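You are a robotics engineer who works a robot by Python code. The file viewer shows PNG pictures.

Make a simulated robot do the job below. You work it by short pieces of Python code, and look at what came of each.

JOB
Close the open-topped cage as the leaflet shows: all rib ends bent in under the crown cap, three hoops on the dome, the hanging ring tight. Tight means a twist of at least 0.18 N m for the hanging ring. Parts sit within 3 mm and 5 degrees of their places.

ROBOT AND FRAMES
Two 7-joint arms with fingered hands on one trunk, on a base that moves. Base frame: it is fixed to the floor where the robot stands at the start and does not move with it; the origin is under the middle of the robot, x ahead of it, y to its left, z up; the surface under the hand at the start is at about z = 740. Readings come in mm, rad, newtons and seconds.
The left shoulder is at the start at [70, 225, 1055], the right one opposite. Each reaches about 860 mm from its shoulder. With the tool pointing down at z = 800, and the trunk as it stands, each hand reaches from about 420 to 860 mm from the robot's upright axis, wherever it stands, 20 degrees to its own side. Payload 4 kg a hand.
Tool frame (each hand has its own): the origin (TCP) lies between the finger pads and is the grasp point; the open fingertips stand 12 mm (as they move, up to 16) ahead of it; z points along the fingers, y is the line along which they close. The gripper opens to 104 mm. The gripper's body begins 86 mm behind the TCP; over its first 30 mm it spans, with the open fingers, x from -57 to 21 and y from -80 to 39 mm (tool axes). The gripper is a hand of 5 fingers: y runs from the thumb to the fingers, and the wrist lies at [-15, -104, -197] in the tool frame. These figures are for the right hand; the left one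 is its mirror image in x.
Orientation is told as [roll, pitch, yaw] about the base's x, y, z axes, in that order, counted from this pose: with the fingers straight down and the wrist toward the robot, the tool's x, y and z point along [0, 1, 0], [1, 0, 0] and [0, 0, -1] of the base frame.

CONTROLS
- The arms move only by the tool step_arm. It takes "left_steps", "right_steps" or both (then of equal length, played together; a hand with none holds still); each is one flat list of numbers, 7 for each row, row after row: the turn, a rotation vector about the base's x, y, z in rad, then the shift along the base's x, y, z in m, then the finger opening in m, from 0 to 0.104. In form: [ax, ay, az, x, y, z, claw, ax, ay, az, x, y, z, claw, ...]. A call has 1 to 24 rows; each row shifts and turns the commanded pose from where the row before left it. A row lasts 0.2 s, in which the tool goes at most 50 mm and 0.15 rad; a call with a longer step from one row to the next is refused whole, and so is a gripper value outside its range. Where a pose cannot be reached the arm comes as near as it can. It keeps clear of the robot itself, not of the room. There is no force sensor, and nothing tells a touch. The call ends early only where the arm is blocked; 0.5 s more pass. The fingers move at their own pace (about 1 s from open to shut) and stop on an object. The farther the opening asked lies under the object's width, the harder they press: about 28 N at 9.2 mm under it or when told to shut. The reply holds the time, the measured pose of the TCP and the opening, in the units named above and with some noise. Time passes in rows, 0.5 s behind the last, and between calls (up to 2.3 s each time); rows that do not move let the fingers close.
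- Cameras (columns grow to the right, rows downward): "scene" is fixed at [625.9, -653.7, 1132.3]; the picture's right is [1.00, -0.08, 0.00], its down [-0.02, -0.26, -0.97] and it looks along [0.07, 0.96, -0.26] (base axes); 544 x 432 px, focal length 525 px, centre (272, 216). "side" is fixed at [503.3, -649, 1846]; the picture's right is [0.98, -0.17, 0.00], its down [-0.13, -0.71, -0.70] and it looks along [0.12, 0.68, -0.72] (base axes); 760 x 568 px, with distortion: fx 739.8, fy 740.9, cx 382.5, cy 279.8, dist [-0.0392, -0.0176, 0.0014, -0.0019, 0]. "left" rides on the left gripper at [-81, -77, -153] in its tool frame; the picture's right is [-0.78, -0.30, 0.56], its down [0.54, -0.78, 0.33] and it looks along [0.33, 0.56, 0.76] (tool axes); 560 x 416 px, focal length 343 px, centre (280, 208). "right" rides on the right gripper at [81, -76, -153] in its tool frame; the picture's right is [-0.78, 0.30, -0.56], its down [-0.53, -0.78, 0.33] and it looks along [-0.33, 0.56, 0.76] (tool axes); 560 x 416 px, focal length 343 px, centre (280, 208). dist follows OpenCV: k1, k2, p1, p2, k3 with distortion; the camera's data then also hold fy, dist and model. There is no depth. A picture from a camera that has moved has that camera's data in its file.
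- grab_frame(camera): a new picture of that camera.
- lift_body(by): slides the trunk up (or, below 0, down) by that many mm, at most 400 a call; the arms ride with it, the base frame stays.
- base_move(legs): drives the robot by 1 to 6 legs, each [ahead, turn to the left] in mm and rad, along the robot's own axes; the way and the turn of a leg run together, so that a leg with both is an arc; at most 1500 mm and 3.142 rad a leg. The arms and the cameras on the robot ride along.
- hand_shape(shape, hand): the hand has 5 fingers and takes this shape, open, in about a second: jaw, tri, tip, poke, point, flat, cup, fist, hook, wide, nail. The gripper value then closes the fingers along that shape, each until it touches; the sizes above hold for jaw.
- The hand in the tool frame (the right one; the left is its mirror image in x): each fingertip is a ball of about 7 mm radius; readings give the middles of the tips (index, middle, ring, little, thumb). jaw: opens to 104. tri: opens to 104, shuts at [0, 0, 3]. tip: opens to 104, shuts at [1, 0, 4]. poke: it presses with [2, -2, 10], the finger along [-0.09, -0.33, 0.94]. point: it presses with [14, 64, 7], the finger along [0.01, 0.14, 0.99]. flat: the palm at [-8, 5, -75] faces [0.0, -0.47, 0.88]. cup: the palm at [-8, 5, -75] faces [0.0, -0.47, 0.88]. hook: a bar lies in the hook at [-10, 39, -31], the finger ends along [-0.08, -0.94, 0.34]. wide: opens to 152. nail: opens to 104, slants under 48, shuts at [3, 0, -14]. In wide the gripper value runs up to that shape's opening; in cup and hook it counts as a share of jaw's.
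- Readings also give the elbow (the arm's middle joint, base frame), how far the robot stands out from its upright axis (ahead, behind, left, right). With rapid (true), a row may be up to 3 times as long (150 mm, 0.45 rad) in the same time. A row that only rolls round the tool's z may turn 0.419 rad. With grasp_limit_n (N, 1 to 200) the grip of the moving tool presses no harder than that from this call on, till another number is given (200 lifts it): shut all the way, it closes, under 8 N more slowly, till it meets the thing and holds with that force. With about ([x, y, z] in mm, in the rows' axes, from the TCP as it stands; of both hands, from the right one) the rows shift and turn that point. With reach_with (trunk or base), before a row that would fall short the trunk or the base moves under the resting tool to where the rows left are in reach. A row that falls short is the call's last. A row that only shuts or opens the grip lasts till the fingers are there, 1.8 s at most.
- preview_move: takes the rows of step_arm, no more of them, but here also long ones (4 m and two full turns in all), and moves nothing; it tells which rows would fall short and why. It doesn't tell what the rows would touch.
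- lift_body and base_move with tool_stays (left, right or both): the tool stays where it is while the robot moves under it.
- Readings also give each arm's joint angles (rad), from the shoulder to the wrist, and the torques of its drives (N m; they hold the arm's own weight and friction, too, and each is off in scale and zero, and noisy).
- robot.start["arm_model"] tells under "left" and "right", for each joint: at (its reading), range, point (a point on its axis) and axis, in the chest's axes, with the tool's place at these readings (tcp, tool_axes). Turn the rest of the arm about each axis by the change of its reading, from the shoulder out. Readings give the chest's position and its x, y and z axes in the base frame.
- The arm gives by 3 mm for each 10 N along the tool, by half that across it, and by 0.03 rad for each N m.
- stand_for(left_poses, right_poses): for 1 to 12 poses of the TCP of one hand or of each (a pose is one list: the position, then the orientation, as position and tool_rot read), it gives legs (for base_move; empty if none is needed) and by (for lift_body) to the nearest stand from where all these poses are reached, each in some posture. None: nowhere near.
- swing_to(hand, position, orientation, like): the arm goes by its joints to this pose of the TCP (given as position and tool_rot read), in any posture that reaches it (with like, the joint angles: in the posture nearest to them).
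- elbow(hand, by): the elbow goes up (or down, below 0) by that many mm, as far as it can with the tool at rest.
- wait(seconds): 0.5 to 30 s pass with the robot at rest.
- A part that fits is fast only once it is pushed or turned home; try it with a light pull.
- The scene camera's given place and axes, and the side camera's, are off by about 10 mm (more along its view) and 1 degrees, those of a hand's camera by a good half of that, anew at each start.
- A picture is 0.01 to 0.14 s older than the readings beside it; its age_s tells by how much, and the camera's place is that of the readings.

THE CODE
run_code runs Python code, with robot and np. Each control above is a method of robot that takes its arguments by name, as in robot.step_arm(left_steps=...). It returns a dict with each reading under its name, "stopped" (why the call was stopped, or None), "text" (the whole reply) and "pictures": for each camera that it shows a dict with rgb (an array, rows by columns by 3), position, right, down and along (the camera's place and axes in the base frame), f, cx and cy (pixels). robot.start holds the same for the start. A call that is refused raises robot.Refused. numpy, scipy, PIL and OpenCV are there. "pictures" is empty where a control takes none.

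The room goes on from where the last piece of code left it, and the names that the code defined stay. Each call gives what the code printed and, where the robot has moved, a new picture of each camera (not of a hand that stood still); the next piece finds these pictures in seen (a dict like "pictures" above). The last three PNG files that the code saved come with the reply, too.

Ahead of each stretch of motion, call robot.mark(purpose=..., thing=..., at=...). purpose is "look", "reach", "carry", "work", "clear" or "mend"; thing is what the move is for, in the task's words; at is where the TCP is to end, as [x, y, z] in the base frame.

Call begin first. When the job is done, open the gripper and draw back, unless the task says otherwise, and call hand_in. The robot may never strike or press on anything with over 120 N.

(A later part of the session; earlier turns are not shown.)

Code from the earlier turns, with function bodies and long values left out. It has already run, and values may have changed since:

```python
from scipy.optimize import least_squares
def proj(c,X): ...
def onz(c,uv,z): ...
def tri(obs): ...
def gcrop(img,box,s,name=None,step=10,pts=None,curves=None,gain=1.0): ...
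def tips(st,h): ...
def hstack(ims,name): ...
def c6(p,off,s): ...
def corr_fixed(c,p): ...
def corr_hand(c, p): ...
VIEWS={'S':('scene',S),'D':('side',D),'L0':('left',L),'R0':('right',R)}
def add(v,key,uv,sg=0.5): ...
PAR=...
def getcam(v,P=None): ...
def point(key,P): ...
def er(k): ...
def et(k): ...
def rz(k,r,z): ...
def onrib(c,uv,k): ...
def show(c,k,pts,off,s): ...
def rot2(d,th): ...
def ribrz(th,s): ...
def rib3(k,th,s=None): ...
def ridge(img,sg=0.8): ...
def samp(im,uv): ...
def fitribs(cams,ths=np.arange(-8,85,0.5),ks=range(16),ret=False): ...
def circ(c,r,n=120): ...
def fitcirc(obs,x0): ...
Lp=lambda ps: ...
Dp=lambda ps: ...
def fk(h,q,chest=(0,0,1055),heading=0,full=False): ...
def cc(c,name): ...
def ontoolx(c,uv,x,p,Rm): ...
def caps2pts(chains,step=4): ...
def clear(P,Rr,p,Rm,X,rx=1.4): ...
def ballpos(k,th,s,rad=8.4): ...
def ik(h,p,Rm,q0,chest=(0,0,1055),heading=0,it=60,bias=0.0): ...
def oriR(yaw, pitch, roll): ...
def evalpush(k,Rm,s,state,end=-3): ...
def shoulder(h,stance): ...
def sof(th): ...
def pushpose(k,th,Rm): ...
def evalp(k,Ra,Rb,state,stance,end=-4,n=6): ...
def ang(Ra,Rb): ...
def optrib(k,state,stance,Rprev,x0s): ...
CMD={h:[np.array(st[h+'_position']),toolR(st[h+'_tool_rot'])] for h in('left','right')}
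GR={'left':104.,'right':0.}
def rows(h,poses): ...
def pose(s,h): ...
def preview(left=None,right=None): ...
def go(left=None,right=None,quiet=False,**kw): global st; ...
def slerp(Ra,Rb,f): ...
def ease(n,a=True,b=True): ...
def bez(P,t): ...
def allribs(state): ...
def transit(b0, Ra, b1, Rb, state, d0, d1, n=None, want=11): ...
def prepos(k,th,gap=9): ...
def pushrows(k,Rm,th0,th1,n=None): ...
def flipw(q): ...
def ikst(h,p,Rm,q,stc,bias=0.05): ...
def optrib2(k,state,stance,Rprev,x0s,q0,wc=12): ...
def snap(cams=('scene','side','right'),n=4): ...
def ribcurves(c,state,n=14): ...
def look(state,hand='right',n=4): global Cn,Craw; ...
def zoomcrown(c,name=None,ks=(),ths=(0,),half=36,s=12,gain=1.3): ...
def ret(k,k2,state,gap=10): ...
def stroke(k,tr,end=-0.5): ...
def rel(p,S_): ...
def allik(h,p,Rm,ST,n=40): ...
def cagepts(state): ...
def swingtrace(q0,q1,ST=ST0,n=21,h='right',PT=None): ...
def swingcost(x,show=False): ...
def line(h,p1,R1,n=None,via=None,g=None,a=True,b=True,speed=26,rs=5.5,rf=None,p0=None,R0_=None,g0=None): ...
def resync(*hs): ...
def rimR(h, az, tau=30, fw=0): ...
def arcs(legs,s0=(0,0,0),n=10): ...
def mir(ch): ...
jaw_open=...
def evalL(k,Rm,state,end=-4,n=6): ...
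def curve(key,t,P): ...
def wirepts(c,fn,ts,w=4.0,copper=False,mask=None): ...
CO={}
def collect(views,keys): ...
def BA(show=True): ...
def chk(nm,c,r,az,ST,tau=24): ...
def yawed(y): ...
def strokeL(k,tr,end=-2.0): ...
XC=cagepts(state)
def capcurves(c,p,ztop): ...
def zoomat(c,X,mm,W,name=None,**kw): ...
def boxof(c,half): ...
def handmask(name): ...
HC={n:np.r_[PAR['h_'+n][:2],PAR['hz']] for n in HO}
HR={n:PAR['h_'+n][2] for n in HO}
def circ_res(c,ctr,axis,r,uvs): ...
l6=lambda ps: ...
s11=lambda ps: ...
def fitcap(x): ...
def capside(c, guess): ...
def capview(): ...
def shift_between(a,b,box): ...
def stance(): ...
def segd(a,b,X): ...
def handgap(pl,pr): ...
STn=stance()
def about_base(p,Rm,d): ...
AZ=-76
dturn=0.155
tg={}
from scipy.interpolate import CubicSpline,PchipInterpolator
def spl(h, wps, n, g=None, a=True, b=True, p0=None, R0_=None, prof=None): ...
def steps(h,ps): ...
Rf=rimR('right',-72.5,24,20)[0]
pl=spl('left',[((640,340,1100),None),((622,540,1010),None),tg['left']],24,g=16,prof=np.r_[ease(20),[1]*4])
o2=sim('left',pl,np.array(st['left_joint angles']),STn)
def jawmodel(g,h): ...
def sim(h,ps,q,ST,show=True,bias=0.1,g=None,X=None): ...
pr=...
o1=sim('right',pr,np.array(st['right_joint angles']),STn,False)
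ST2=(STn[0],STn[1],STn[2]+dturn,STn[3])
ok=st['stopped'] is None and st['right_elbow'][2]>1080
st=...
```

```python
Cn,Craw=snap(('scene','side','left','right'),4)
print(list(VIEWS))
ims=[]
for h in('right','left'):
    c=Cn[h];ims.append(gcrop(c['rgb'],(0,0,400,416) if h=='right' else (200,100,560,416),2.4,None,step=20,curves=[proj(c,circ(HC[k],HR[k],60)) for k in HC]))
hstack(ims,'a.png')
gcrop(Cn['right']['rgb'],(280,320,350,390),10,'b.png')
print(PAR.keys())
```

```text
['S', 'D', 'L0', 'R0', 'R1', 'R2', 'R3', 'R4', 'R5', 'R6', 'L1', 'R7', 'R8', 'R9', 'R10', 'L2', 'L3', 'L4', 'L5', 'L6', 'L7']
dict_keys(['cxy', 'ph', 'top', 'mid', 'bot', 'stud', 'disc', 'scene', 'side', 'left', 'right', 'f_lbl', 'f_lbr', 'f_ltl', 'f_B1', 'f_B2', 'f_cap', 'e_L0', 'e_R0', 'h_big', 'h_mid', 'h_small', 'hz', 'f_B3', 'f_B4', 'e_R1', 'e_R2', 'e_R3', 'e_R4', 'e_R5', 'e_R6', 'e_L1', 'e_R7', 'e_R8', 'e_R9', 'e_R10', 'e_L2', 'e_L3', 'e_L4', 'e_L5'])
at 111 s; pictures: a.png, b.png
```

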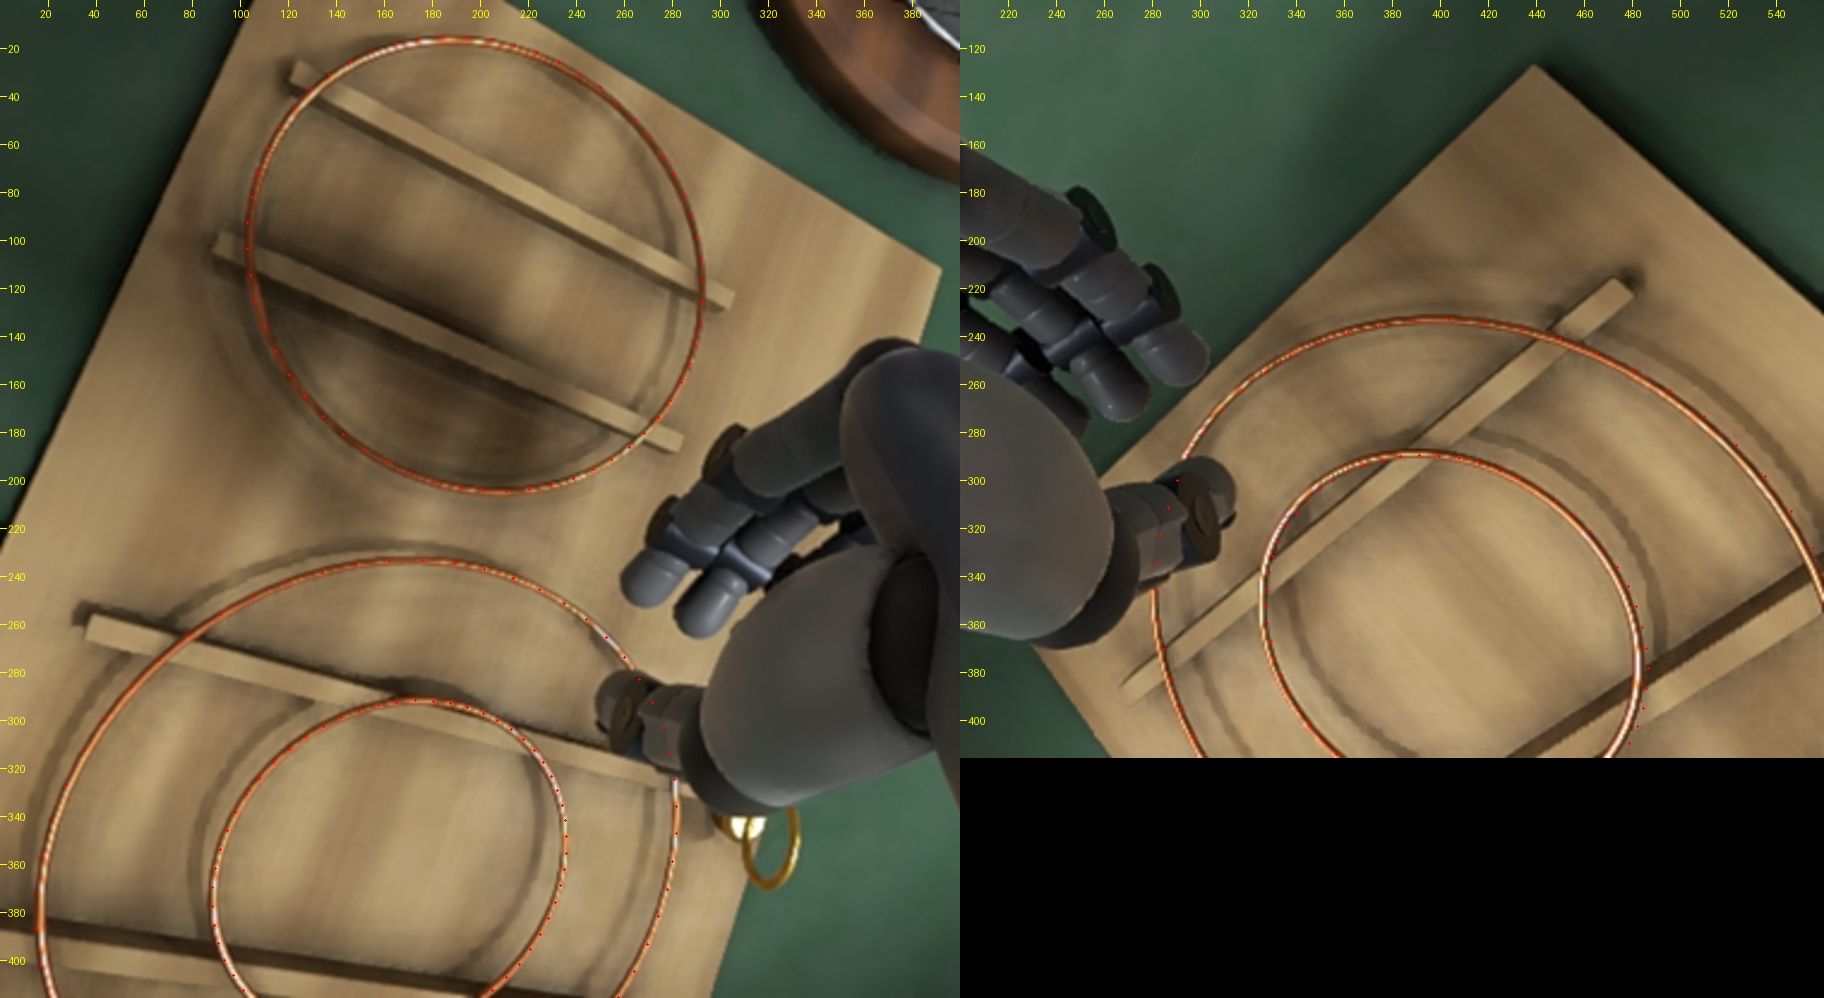

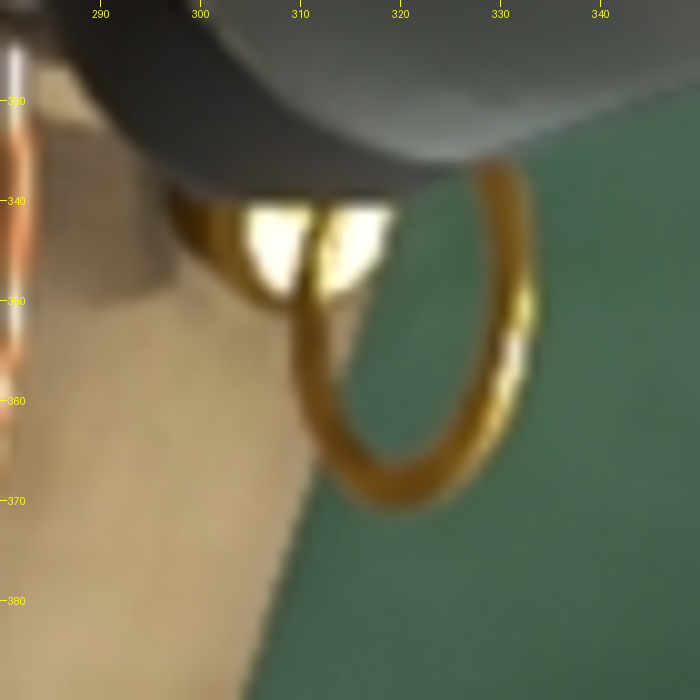

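```python
VIEWS['R11']=('right',Craw['right']);VIEWS['L8']=('left',Craw['left'])
collect(['R11','L8'],['h_big','h_mid','h_small'])
print({k:len(v) for k,v in CO.items() if k[0] in('R11','L8')})
BA()
```

```text
{('R11', 'h_big'): 23, ('R11', 'h_mid'): 41, ('R11', 'h_small'): 32, ('L8', 'h_big'): 23, ('L8', 'h_small'): 28}
cxy [651.692, 169.235] [0.3, 0.28]
ph [6.282] [0.1]
top [100.898, 944.518] [0.11, 0.36]
mid [121.929, 856.69] [0.13, 0.4]
bot [100.727, 777.109] [0.59, 0.77]
stud [1068.806] [0.39]
disc [1040.925] [0.74]
scene [-0.237, 7.556, 3.373, -0.008, -0.014, 0.001] [1.35, 1.31, 0.93, 0.0, 0.0, 0.0]
side [0.908, 2.288, 1.509, 0.002, 0.0, -0.002] [1.48, 1.16, 1.74, 0.0, 0.0, 0.0]
left [-4.198, -2.332, 6.586, -0.005, -0.005, 0.003] [0.42, 0.43, 0.47, 0.0, 0.0, 0.0]
right [6.994, 2.227, -11.246, 0.006, -0.007, 0.006] [0.4, 0.38, 0.49, 0.0, 0.0, 0.0]
f_lbl [822.665, 295.798, 742.348] [0.96, 0.77, 1.15]
f_lbr [980.963, -94.09, 742.131] [1.34, 1.36, 1.46]
f_ltl [959.705, 349.071, 1004.623] [1.34, 2.4, 1.32]
f_B1 [790.777, 421.323, 748.09] [0.94, 0.74, 1.16]
f_B2 [623.597, 783.889, 745.24] [1.19, 1.18, 1.42]
f_cap [520.197, 448.075, 764.379] [0.38, 0.6, 1.0]
e_L0 [-0.1 -0.2 -0.1] [ 0.5 -0.8  0.9]; e_R0 [-0.5 -0.   0.3] [-0.  -2.1  0.2]; h_big [541.869, 623.956, 97.493] [0.35, 0.39, 0.11]
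h_mid [661.13, 464.969, 76.139] [0.31, 0.31, 0.09]
h_small [539.162, 626.073, 54.869] [0.35, 0.4, 0.08]
hz [761.305] [0.47]
f_B3 [368.225, 663.371, 747.451] [0.68, 0.86, 0.95]
f_B4 [539.601, 302.974, 745.598] [0.72, 0.61, 1.65]
e_R1 [-0.2 -0.7  0.3] [-0.4  0.7 -0.1]; e_R2 [ 0.3  0.1 -0.4] [-0.2 -0.4 -0.7]; e_R3 [-0.4 -0.1 -0.6] [-0.1 -1.6  1.2]; e_R4 [0.2 0.3 0.1] [0.3 0.2 0.7]; e_R5 [ 0.1  0.4 -0.3] [-0.2  1.5 -0.5]; e_R6 [ 0.  -0.2 -0.2] [ 0.2 -0.3  0.4]; e_L1 [-0.  -0.  -0.1] [ 0.8  0.1 -1. ]; e_R7 [-0.  -0.7  1.2] [ 0.7 -0.1  1.6]; e_R8 [-0.1  0.1  0.4] [0.2 0.2 0.7]; e_R9 [-0.2  0.1  0.3] [-0.4 -0.7 -0.6]; e_R10 [ 0.4  0.4 -0.1] [-0.   2.3 -1.1]; e_L2 [ 0.2  0.3 -0.2] [-1.9  0.8  1.1]; e_L3 [-0.  0.  0.] [-0.4 -0.4  0.4]; e_L4 [-0.5  0.4  0.4] [-1.2 -1.2 -0.5]; e_L5 [-0.1 -0.6  0.2] [ 1.7 -0.1  0.2]; e_L6 [-0. -0. -0.] [-0. -0.  0.]; e_L7 [-0. -0.  0.] [ 0. -0. -0.]; e_R11 [ 0.3  0.  -1.8] [ 0.2 -0.2 -1.4]; e_L8 [ 0.4  0.  -0.1] [-0.   1.4 -0.8]; out S ('top', 6) [ 2.11 -0.63]
out S ('free', 'B2') [-1.99 -0.58]
out D ('top', 0) [-1.95  1.75]
out D ('top', 15) [-1.81  0.03]
out R0 ('top', 8) [2.55 0.93]
out L0 ('known', (np.float64(298.49982925003087), np.float64(494.85850009025), np.float64(1070.3))) [-2.53 -4.49]
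rms 0.606880463430266 2808
at 111 s; pictures: none, as the robot has not moved
```

```python
for k in HC:HC[k]=np.r_[PAR['h_'+k][:2],PAR['hz']];HR[k]=float(PAR['h_'+k][2])
C=np.array(PAR['cxy']);print(C)
def gpose(h,c,r,azR,tau=24,zt=2.5):
    Rm,o=rimR(h,azR if h=='right' else azR+180,tau);return np.array(c)+o*r-Rm[:,2]*zt,Rm,o
GP={h:gpose(h,HC['big'],HR['big'],AZ) for h in('left','right')}
ps={h:line(h,GP[h][0]+[0,0,18]+GP[h][2]*3,GP[h][1],n=6) for h in GP}
print(preview(**ps))
go(**ps);print(st['right_elbow'])
Cn,Craw=snap(('left','right'),3)
hstack([zoomat(Cn[h],GP[h][0],45,800,curves=[proj(Cn[h],circ(HC[k],HR[k],200)) for k in HC]) for h in('right','left')],'a.png')
```

```text
[651.69 169.23]
every row is in reach
left t 113.2 pos [517.5 723.2 783.2] err [0.19 0.75 1.61] rot err [-0.01 -0.   -0.18] grip 16.0 
   q [1.648, 0.326, -1.983, 0.833, 1.658, -1.349, 1.635] tau [21.81, -0.49, 4.64, -3.08, -0.27, 0.03, 0.02]
right t 113.2 pos [565.4 525.4 782.3] err [-1.03 -0.06  0.71] rot err [0.22 0.11 0.34] grip 14.8 
   q [1.543, -0.03, -1.709, 0.922, -1.552, 1.665, -0.185] tau [17.19, 2.25, 7.24, -0.83, 0.11, 0.28, 0.16]
[548.6, 230.0, 1041.9]
box (183, 188, 329, 334) scale 5
box (223, 195, 381, 353) scale 5
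at 113 s; pictures: scene, right, left, side, a.png
```

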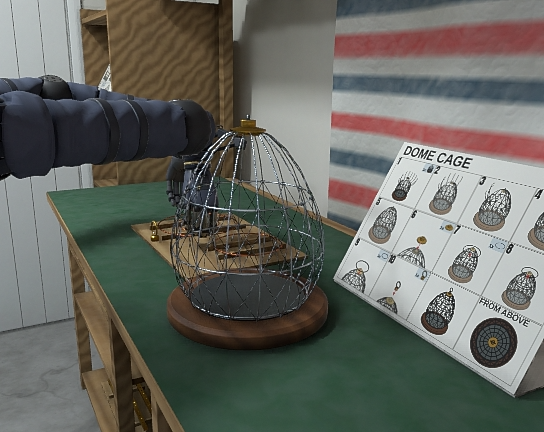

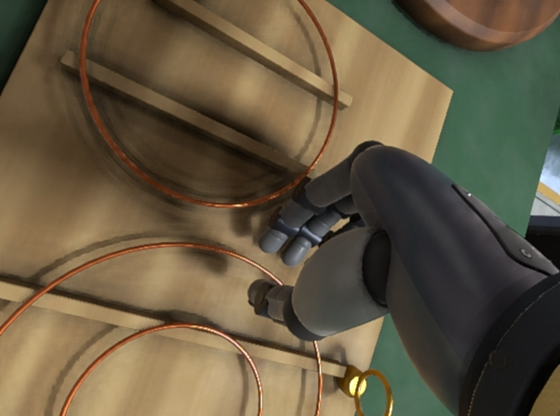

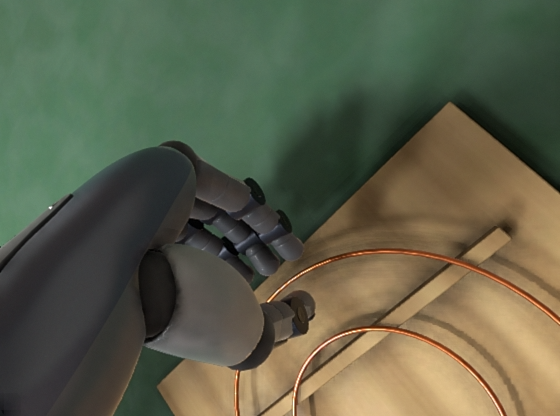

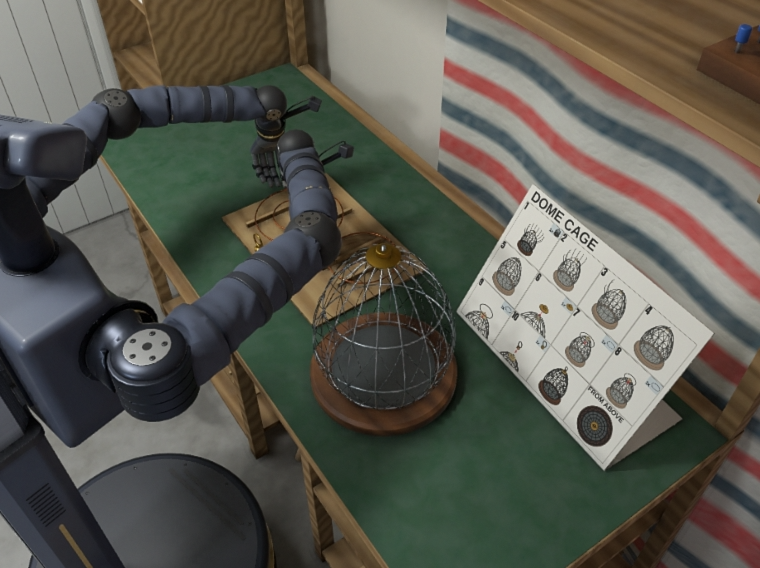

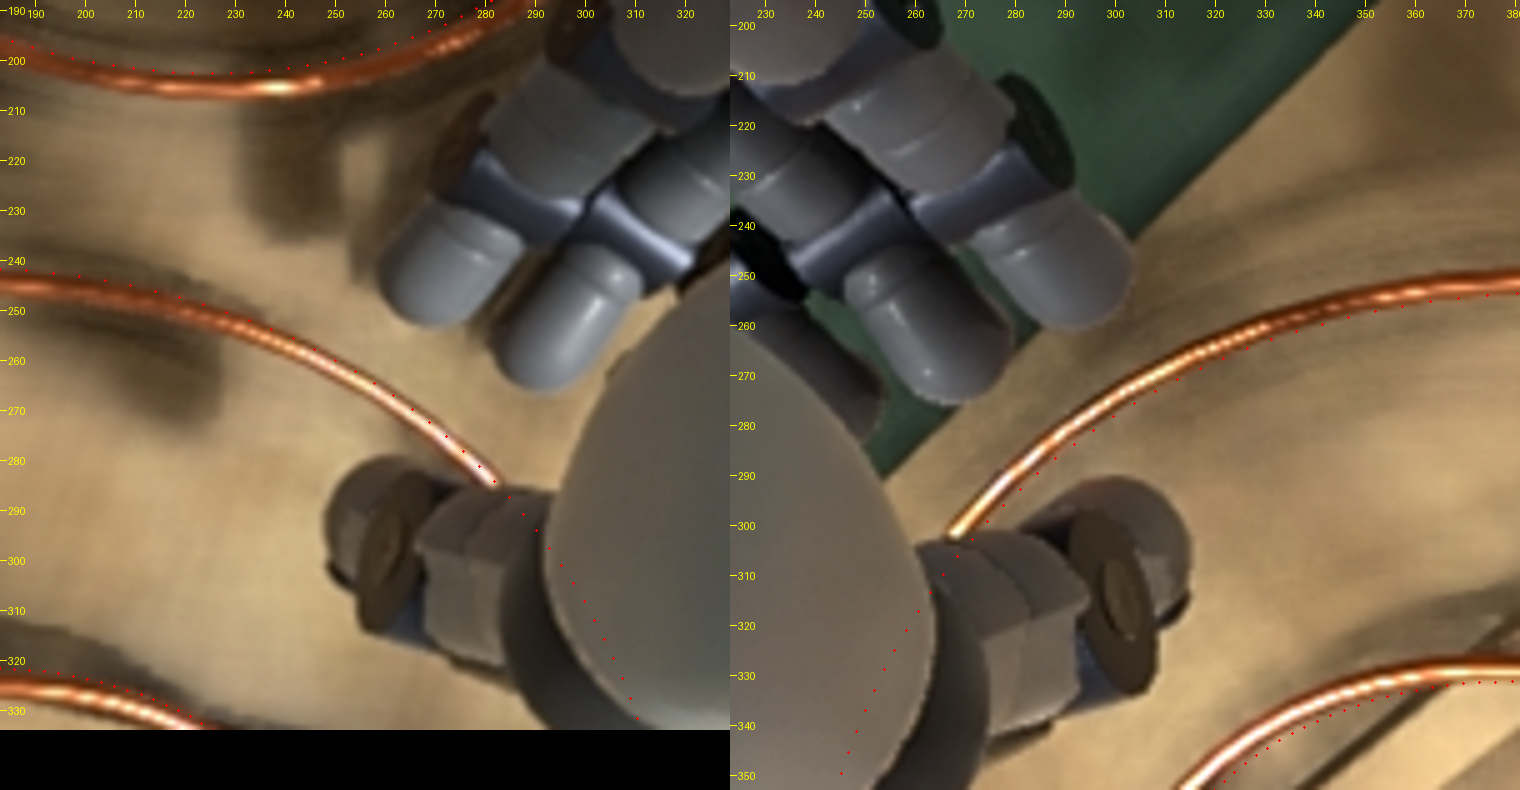

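```python
def hoopoff(c,h,keys,w=6,zs=1.0):
    ob=[]
    for k in keys:
        fn=lambda t,k=k:HC[k]+HR[k]*np.stack([np.cos(t),np.sin(t),0*t],1)
        o=wirepts(c,fn,np.linspace(0,2*np.pi,180,endpoint=False),w=w,copper=True,mask=handmask(h))
        if len(o):ob.append((fn(o[:,0]),o))
    X=np.vstack([a for a,b in ob]);O=np.vstack([b for a,b in ob])
    s=least_squares(lambda d:np.r_[((proj(c,X+d)-O[:,1:3])*O[:,3:5]).sum(1)/0.7,d[2]/zs],np.zeros(3),loss='soft_l1')
    return s.x,len(X),np.sqrt(np.mean(s.fun**2))*0.7
for h in('right','left'):print(h,hoopoff(Cn[h],h,['big','small','mid'],w=9))
VIEWS['R12']=('right',Craw['right']);VIEWS['L9']=('left',Craw['left'])
gcrop(Cn['right']['rgb'],(325,350,405,416),10,'b.png')
e=np.array(st['right_elbow']);print(np.linalg.norm(XC-e,axis=1).min())
```

```text
right (array([-1.67,  0.06,  0.45]), 109, np.float64(0.6222701247862873))
left (array([-0.7 ,  1.65, -1.16]), 59, np.float64(0.7198274299075815))
63.19211092446492
at 113 s; pictures: b.png
```

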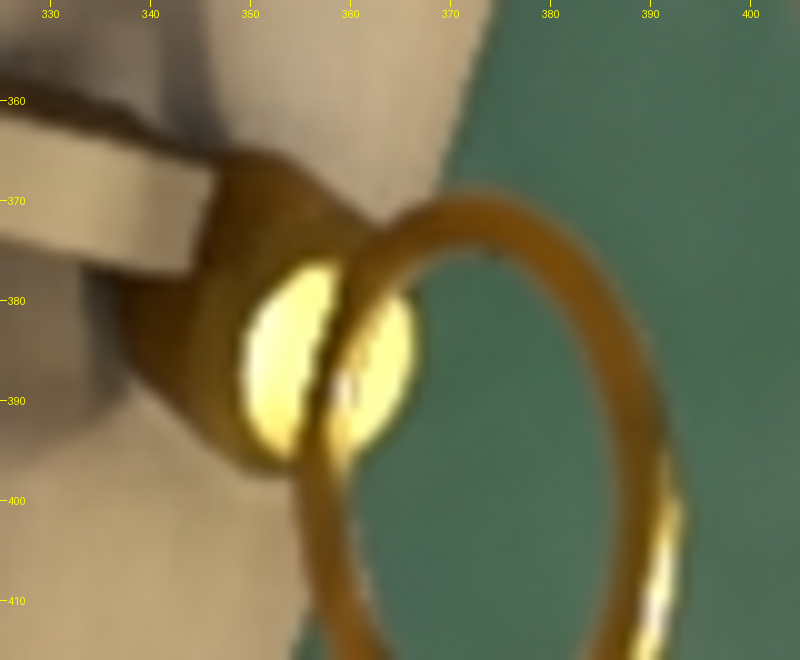

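```python
BA(False)
print(tri([(getcam('R12'),(357.7,386)),(getcam('R11'),(311.3,341.3)),(getcam('R9'),(92,94)),(getcam('R10'),(150,85))]))
X=onz(getcam('R12'),(357.7,386),764);print(X,np.linalg.norm(X[:2]-HC['big'][:2]))
ims=[]
for v in ['R1','R9','R10','R11','R12','L0','D','S']:
    c=getcam(v)
    try: ims.append(zoomat(c,X+[0,0,10],32,420,step=10).resize((420,420)))
    except Exception as e:print(v,e)
hstack(ims[:4],'a.png');hstack(ims[4:],'b.png')
```

```text
(array([446.2 , 536.08, 757.36]), [array([-3.1, -5.1]), array([-0.5, -0.8]), array([-1.2, -0.9]), array([-1.3, -0.8])])
[447.57 537.58 764.  ] 127.88177346879851
box (-5, 75, 33, 113) scale 11
box (67, 65, 107, 105) scale 10
box (127, 57, 165, 95) scale 11
box (281, 311, 353, 383) scale 6
box (318, 345, 414, 441) scale 4
box (337, 246, 385, 294) scale 9
box (242, 225, 274, 257) scale 13
box (140, 215, 168, 243) scale 15
at 113 s; pictures: a.png, b.png
```

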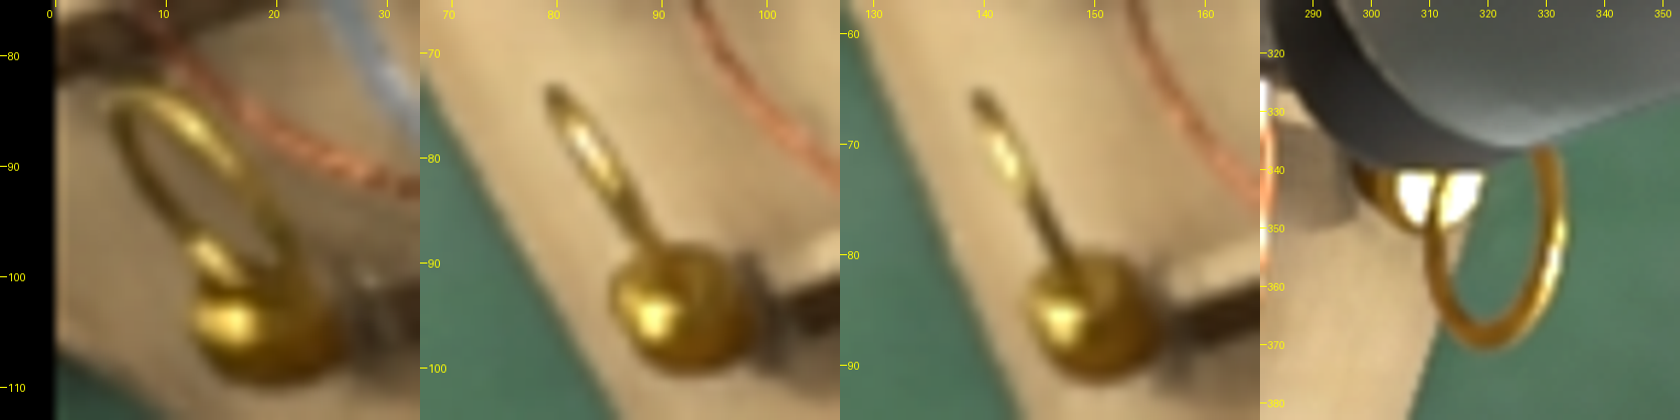

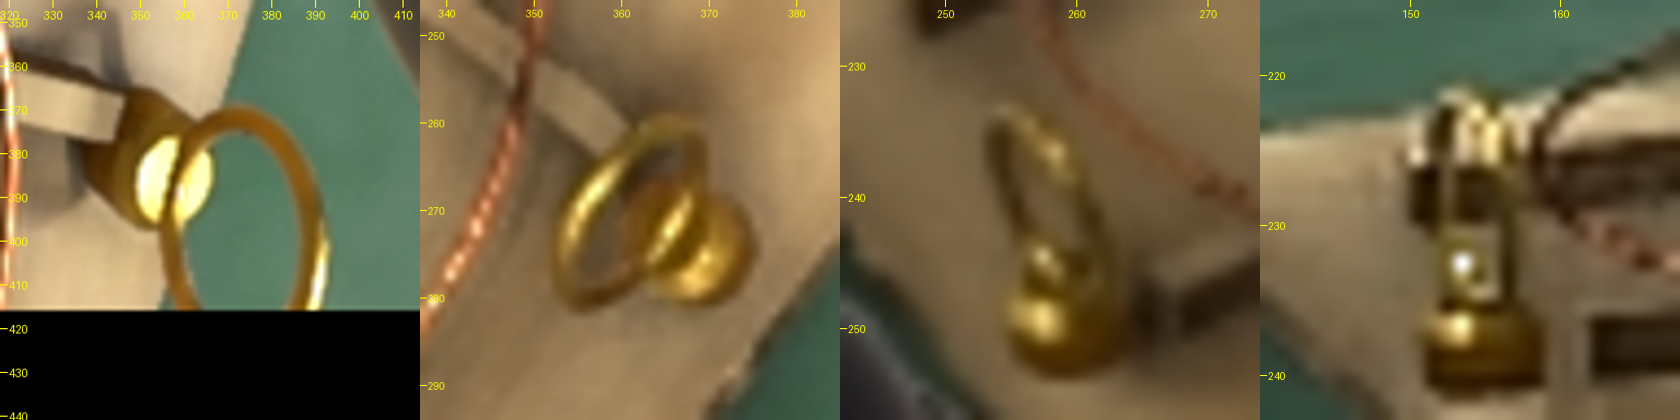

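```python
st=robot.elbow(hand='right',by=28);print(st['right_elbow'],st['right_joint angles'],st['right_position'])
GP={h:gpose(h,HC['big']+[-1,0.8,0],HR['big'],AZ) for h in('left','right')}
ps={h:line(h,GP[h][0]+[0,0,-0.3],GP[h][1],n=3,via=[GP[h][0]+[0,0,7]+GP[h][2]*2.5],g=12) for h in GP}
go(**ps);print(st['right_elbow'])
Cn,Craw=snap(('left','right'),3)
for h in('right','left'):
    p,Rm=pose(st,h);d=hoopoff(Cn[h],h,['big','small','mid'],w=9)[0];X=circ(HC['big']+d,HR['big'],3600);T=(X-p)@Rm
    print(h,d,[T[np.argmin(np.abs(T[:,0]-x)+np.abs(T[:,1])*0.2)].round(1) for x in((6,-11) if h=='right' else(-6,11))],st[h+'_fingertips'],tips(st,h)[:,2])
hstack([zoomat(Cn[h],GP[h][0],35,700,curves=[proj(Cn[h],circ(HC[k],HR[k],200)) for k in HC]) for h in('right','left')],'a.png')
```

```text
[544.4, 231.2, 1062.2] [1.613, -0.047, -1.857, 0.922, -1.405, 1.588, -0.192] [565.5, 525.5, 782.3]
left t 115.0 pos [518.  719.5 763.3] err [ 0.96 -0.84  0.01] rot err [0.04 0.06 0.03] grip 14.4 
   q [1.63, 0.323, -2.011, 0.838, 1.667, -1.314, 1.649] tau [19.96, -1.16, 4.46, -2.34, -0.15, 0.18, 0.05]
right t 115.0 pos [564.7 529.6 763.8] err [-0.    0.43  0.51] rot err [0.11 0.08 0.34] grip 12.0 
   q [1.557, -0.059, -1.808, 0.885, -1.475, 1.6, -0.201] tau [17.94, 2.0, 6.77, -0.95, -0.06, 0.11, 0.23]
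[541.3, 232.0, 1041.7]
right [-0.91 -0.44 -0.34] [array([6. , 1.6, 2.4]), array([-11. ,   1.1,   2.6])] [[6.8, 11.6, 2.9], [-11.2, 12.9, 3.4], [-26.6, 14.3, 0.4], [-43.9, 16.5, -12.3], [-0.2, -13.8, 2.7]] [756.41 755.44 757.62 768.32 766.98]
left [-0.77  0.62 -1.58] [array([-6.1,  1.1,  3.4]), array([11.1,  0.8,  3.6])] [[-6.2, 13.4, 3.4], [11.1, 13.5, 4.1], [27.0, 14.1, 0.4], [43.5, 14.7, -11.8], [-0.1, -14.1, 1.7]] [754.75 754.08 757.24 768.16 767.47]
box (208, 203, 332, 327) scale 6
box (220, 207, 354, 341) scale 5
at 115 s; pictures: scene, right, left, side, a.png
```

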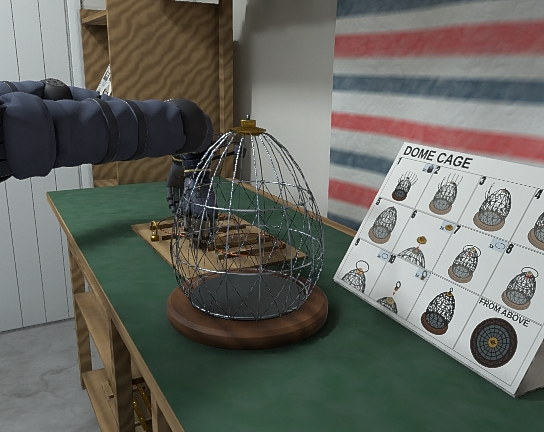

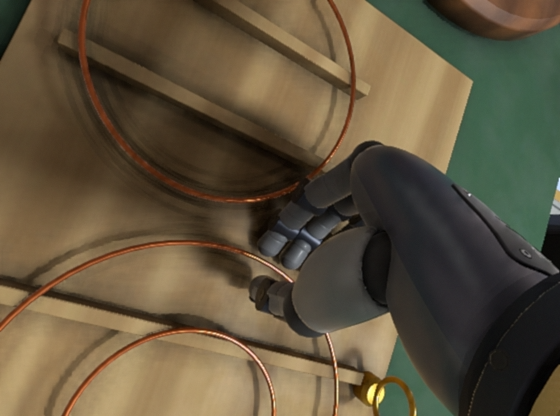

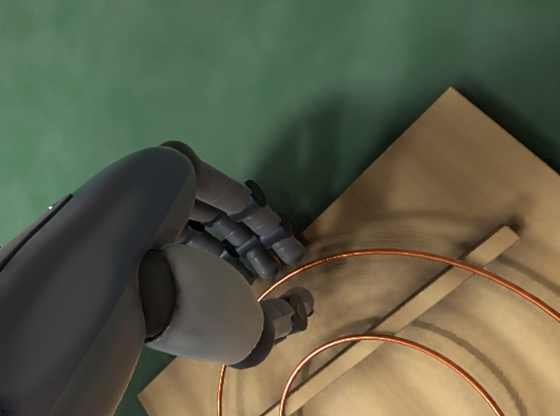

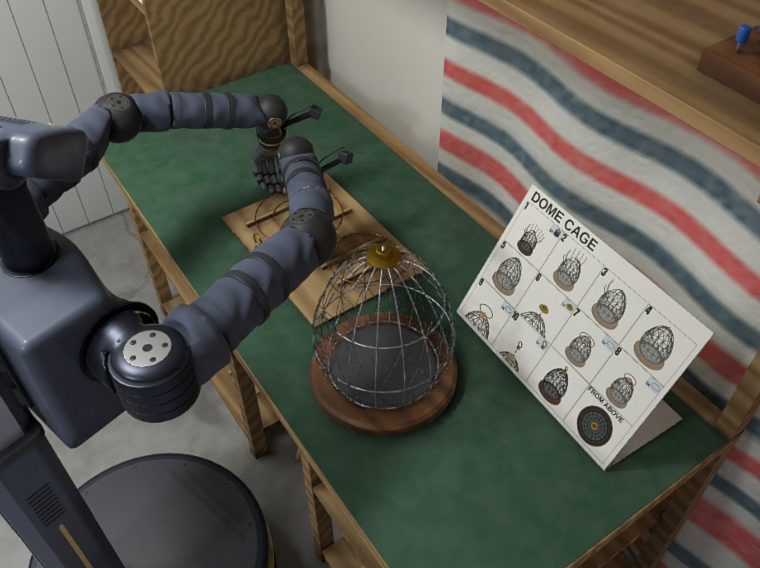

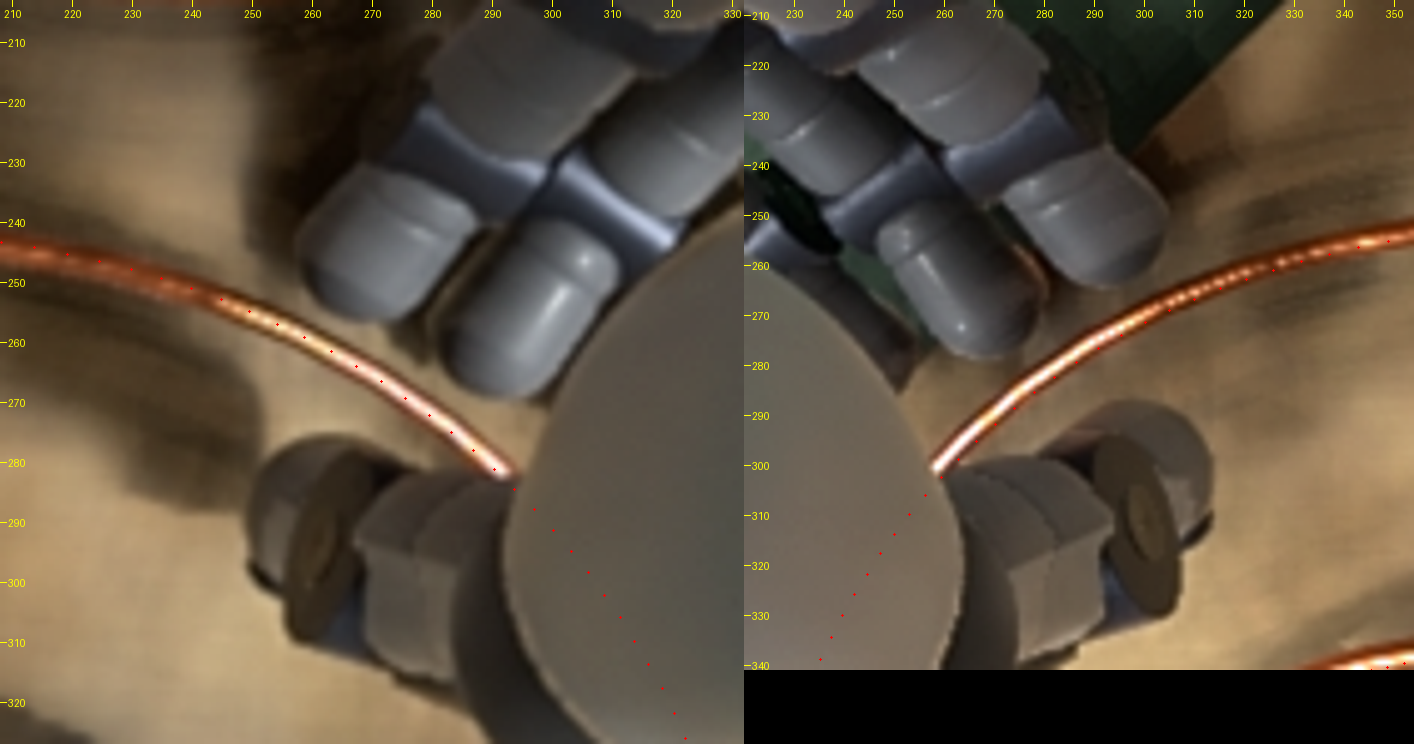

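```python
ps={}
for h,dz in(('right',1.0),('left',1.9)):
    p,Rm=CMD[h];p1=p+Rm@np.array([0,1.0,dz]);ps[h]=[(p1,Rm,7),(p1,Rm,0),(p1,Rm,0)]
go(grasp_limit_n=18,**ps)
Cn,Craw=snap(('left','right'),3)
for h in('right','left'):
    p,Rm=pose(st,h);d=hoopoff(Cn[h],h,['big'],w=9)[0];X=circ(HC['big']+d,HR['big'],3600);T=(X-p)@Rm
    print(h,d,[T[np.argmin(np.abs(T[:,0]-x)+np.abs(T[:,1])*0.2)].round(1) for x in((6,-11) if h=='right' else(-6,11))],st[h+'_fingertips'])
hstack([zoomat(Cn[h],GP[h][0],35,700,curves=[proj(Cn[h],circ(HC[k],HR[k],200)) for k in HC]) for h in('right','left')],'a.png')
HOLD={h:Craw[h] for h in('left','right')}
```

```text
left t 116.5 pos [519.3 716.9 761.5] err [ 2.3  -3.58  0.35] rot err [-0.13  0.02 -0.26] grip 6.5 
   q [1.618, 0.318, -2.011, 0.833, 1.667, -1.306, 1.649] tau [21.73, 1.18, 3.76, -4.69, -0.89, -0.06, 0.07]
right t 116.5 pos [564.1 530.5 762.8] err [-0.72  1.82  0.83] rot err [0.27 0.12 0.28] grip 5.6 
   q [1.527, -0.059, -1.763, 0.876, -1.527, 1.614, -0.201] tau [16.62, 2.97, 5.96, -0.91, -0.07, 0.88, 0.24]
right [-0.86 -1.26 -0.41] [array([6. , 2.9, 0.8]), array([-11. ,   2.4,   1. ])] [[5.8, 7.6, 3.6], [-9.6, 8.5, 3.5], [-27.1, 6.1, 0.0], [-41.3, 8.6, -12.9], [0.4, -4.2, 1.5]]
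left [-0.49 -0.65  0.04] [array([-6.1,  1.1, -0.3]), array([11.1,  0.8, -0.2])] [[-6.3, 5.5, 2.1], [11.2, 7.3, 2.3], [26.7, 6.3, 1.3], [42.4, 7.1, -12.1], [-0.7, -5.3, 1.2]]
box (207, 202, 331, 326) scale 6
box (213, 202, 349, 338) scale 5
at 116 s; pictures: scene, right, left, side, a.png
```

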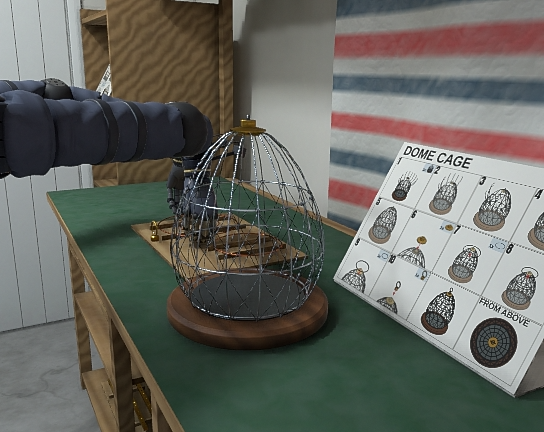

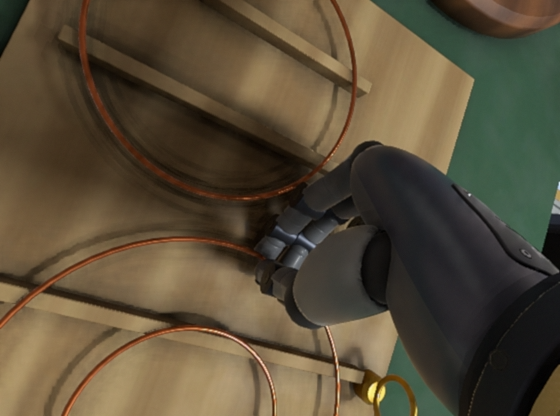

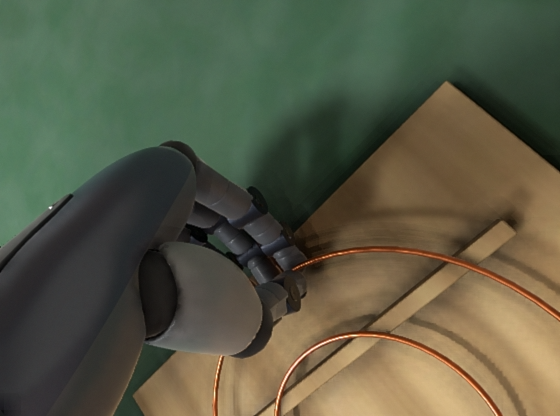

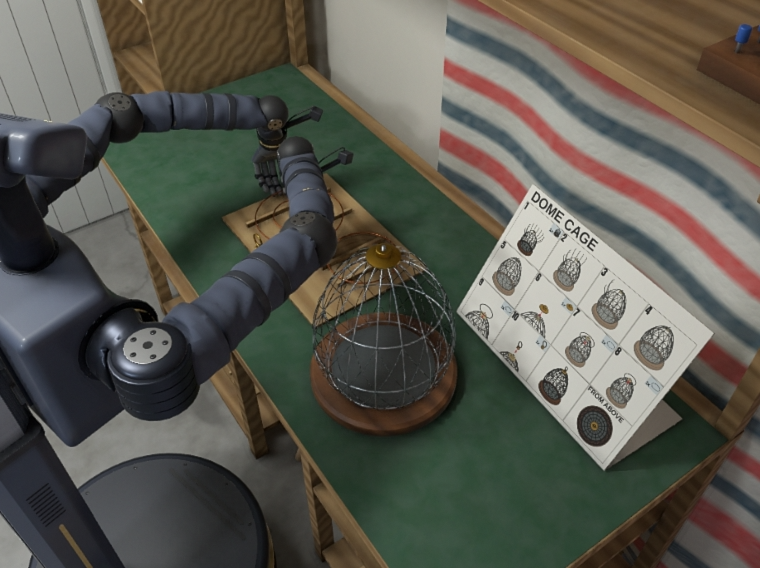

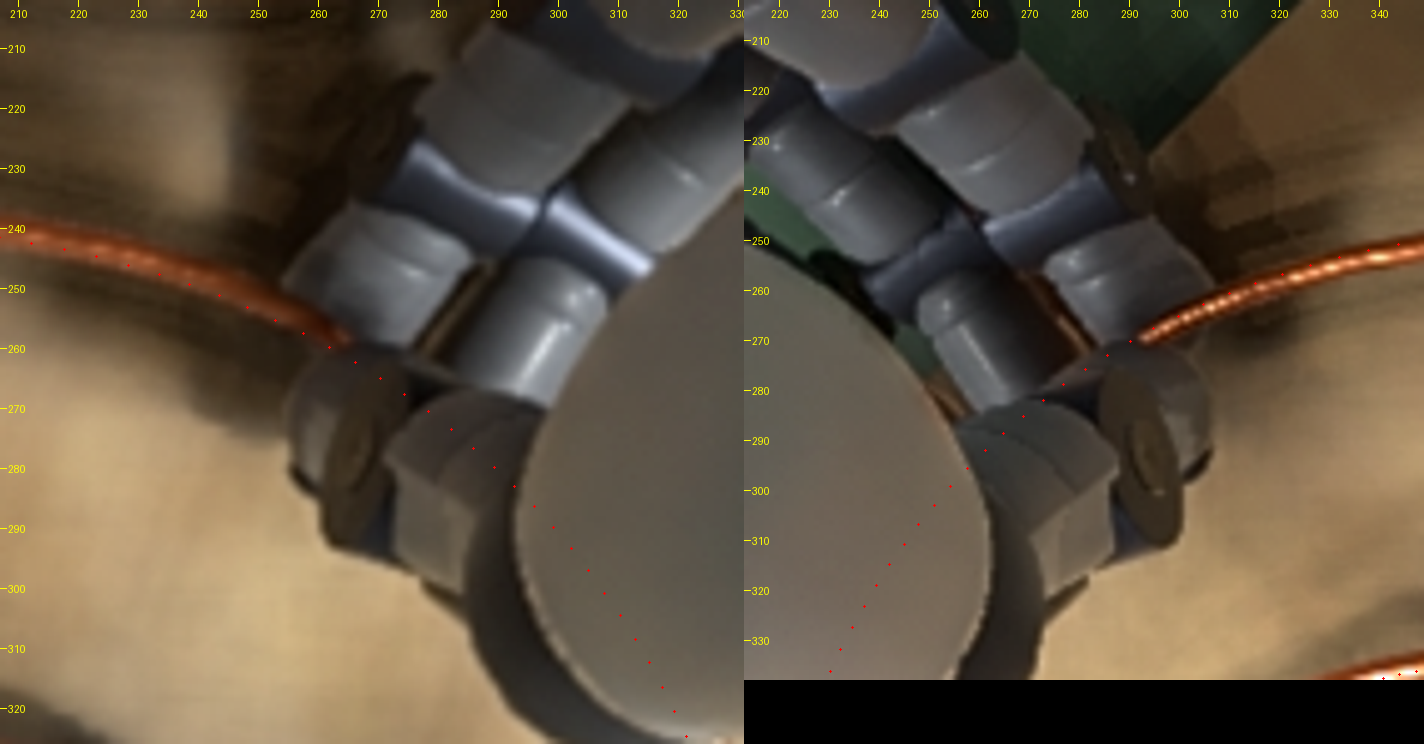

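```python
STn=stance()
qL=np.array(st['left_joint angles']);qR=np.array(st['right_joint angles'])
def twopose(c,r,azR,zt=0.5,yo=1.8):
    o={}
    for h in('left','right'):
        Rm,oo=rimR(h,azR if h=='right' else azR+180,24);o[h]=(np.array(c,float)+oo*r-Rm[:,2]*zt-Rm[:,1]*yo,Rm)
    return o
for hd in(0.4,0.47,0.55):
  for dz in(100,150,200):
    S_=(STn[0],STn[1],hd,STn[3]+dz);print('--',hd,dz)
    cs=[(644,513,940),(648,420,1060),(650,300,1098),(651,220,1098),(651.7,169,1085),(651.7,169,1020),(651.7,169,964)]
    for h,q in(('left',qL),('right',qR)):
        sim(h,[twopose(c,HR['big'],az)[h]+(0,) for c,az in zip(cs,np.linspace(-88,-72.5,5).tolist()+[-72.5]*2)],q,S_,False)
```

```text
-- 0.4 100
left maxerr 0 min margin 0.3 hand [307, 253, 166, 105, 63, 20, 1] arm 97 q end [ 1.93 -0.07 -1.98  1.28  1.96 -1.5   2.7 ] elb [ 392.  446. 1264.]
right maxerr 0 min margin 0.25 hand [88, 73, 30, 44, 63, 20, 1] arm 97 q end [ 1.98  0.9  -2.01  1.84 -1.48  1.59 -0.6 ] elb [ 551. -199. 1236.]
-- 0.4 150
left maxerr 0 min margin 0.26 hand [307, 253, 166, 105, 63, 20, 1] arm 97 q end [ 1.81 -0.06 -1.97  1.29  1.84 -1.47  2.74] elb [ 401.  451. 1276.]
right maxerr 0 min margin 0.25 hand [88, 73, 30, 44, 63, 20, 1] arm 97 q end [ 1.83  0.9  -1.97  1.84 -1.59  1.54 -0.57] elb [ 559. -198. 1255.]
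-- 0.4 200
left maxerr 0 min margin 0.24 hand [307, 253, 166, 105, 63, 20, 1] arm 97 q end [ 1.67 -0.06 -1.93  1.26  1.69 -1.46  2.76] elb [ 407.  455. 1280.]
right maxerr 0 min margin 0.22 hand [88, 73, 30, 44, 63, 20, 1] arm 97 q end [ 1.68  0.9  -1.93  1.82 -1.69  1.48 -0.55] elb [ 564. -195. 1274.]
-- 0.47 100
left maxerr 0 min margin 0.24 hand [307, 253, 166, 105, 63, 20, 1] arm 97 q end [ 1.89 -0.15 -1.92  1.19  1.91 -1.54  2.65] elb [ 381.  439. 1250.]
right maxerr 0 min margin 0.23 hand [88, 73, 30, 44, 63, 20, 1] arm 97 q end [ 1.99  1.02 -2.01  1.9  -1.51  1.63 -0.58] elb [ 558. -203. 1226.]
-- 0.47 150
left maxerr 0 min margin 0.25 hand [307, 253, 166, 105, 63, 20, 1] arm 97 q end [ 1.76 -0.15 -1.91  1.19  1.79 -1.51  2.69] elb [ 389.  444. 1261.]
right maxerr 0 min margin 0.29 hand [88, 73, 30, 44, 63, 20, 1] arm 97 q end [ 1.84  1.02 -1.96  1.9  -1.61  1.56 -0.55] elb [ 564. -202. 1248.]
-- 0.47 200
left maxerr 0 min margin 0.26 hand [307, 253, 166, 105, 63, 20, 1] arm 97 q end [ 1.62 -0.15 -1.87  1.17  1.64 -1.51  2.71] elb [ 393.  447. 1266.]
right maxerr 0 min margin 0.34 hand [88, 73, 30, 44, 63, 20, 1] arm 97 q end [ 1.68  1.02 -1.92  1.88 -1.71  1.5  -0.53] elb [ 569. -198. 1269.]
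-- 0.55 100
left maxerr 0 min margin 0.12 hand [307, 253, 166, 105, 63, 20, 1] arm 97 q end [ 1.84 -0.26 -1.85  1.08  1.85 -1.59  2.6 ] elb [ 369.  428. 1233.]
right maxerr 0 min margin 0.17 hand [88, 73, 30, 44, 63, 20, 1] arm 93 q end [ 2.01  1.16 -2.    1.96 -1.54  1.68 -0.57] elb [ 564. -206. 1212.]
-- 0.55 150
left maxerr 0 min margin 0.14 hand [307, 253, 166, 105, 63, 20, 1] arm 97 q end [ 1.71 -0.25 -1.83  1.08  1.72 -1.57  2.63] elb [ 375.  433. 1244.]
right maxerr 0 min margin 0.23 hand [88, 73, 30, 44, 63, 20, 1] arm 97 q end [ 1.84  1.17 -1.96  1.97 -1.64  1.6  -0.54] elb [ 568. -205. 1238.]
-- 0.55 200
left maxerr 0 min margin 0.15 hand [307, 253, 166, 105, 63, 20, 1] arm 97 q end [ 1.57 -0.25 -1.81  1.06  1.58 -1.56  2.64] elb [ 377.  434. 1250.]
right maxerr 0 min margin 0.3 hand [88, 73, 30, 44, 63, 20, 1] arm 97 q end [ 1.67  1.16 -1.91  1.94 -1.74  1.52 -0.52] elb [ 573. -200. 1265.]
at 116 s; pictures: none, as the robot has not moved
```

```python
robot.mark(purpose='carry',thing='large hoop',at=[680,78,964])
ps={}
for h,d in(('right',1.5),('left',3.2)):
    p,Rm=CMD[h];p1=p-GP[h][2]*d;ps[h]=[(p1+[0,0,z],Rm,0) for z in(3,12,28,46,58)]
go(**ps);print(st['right_elbow'])
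Cn,Craw=snap(('left','right'),3)
def inhand(h,c,c0,r,w=9):
    # hoop pose (centre + tilt) seen by one hand camera
    fn=lambda t:c0+r*np.stack([np.cos(t),np.sin(t),0*t],1)
    return wirepts(c,fn,np.linspace(0,2*np.pi,180,endpoint=False),w=w,copper=True,mask=handmask(h))
cen=(pose(st,'left')[0]+pose(st,'right')[0])/2;print(cen)
for h in('right','left'):print(h,st[h+'_fingertips'])
hstack([gcrop(Cn[h]['rgb'],(0,180,400,416) if h=='right' else (160,180,560,416),2.3,None,step=20,curves=[proj(Cn[h],circ(cen,HR['big'],120))]) for h in('right','left')],'a.png')
```

```text
left t 118.0 pos [517.9 717.9 819.5] err [0.12 0.53 0.35] rot err [-0.02  0.05  0.03] grip 0.0 
   q [1.712, 0.342, -1.97, 0.874, 1.674, -1.407, 1.646] tau [21.33, -1.19, 5.22, -3.56, -0.18, 0.01, 0.0]
right t 118.0 pos [563.7 530.3 820.9] err [-0.76  0.16  0.93] rot err [0.06 0.02 0.31] grip 0.0 
   q [1.592, -0.038, -1.655, 0.913, -1.543, 1.737, -0.19] tau [18.31, 1.94, 7.35, -0.48, 0.05, 0.23, 0.24]
[544.7, 229.6, 1059.5]
[540.8 624.1 820.2]
right [[7.2, 6.8, 2.9], [-11.0, 2.8, 2.1], [-26.5, 4.3, 0.5], [-42.4, 5.7, -11.4], [0.0, 0.4, 0.8]]
left [[-7.5, 4.3, 4.2], [10.8, 3.6, 2.7], [26.9, 0.1, 1.5], [42.5, 1.0, -11.4], [-0.8, -0.5, 0.0]]
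at 118 s; pictures: scene, right, left, side, a.png
```

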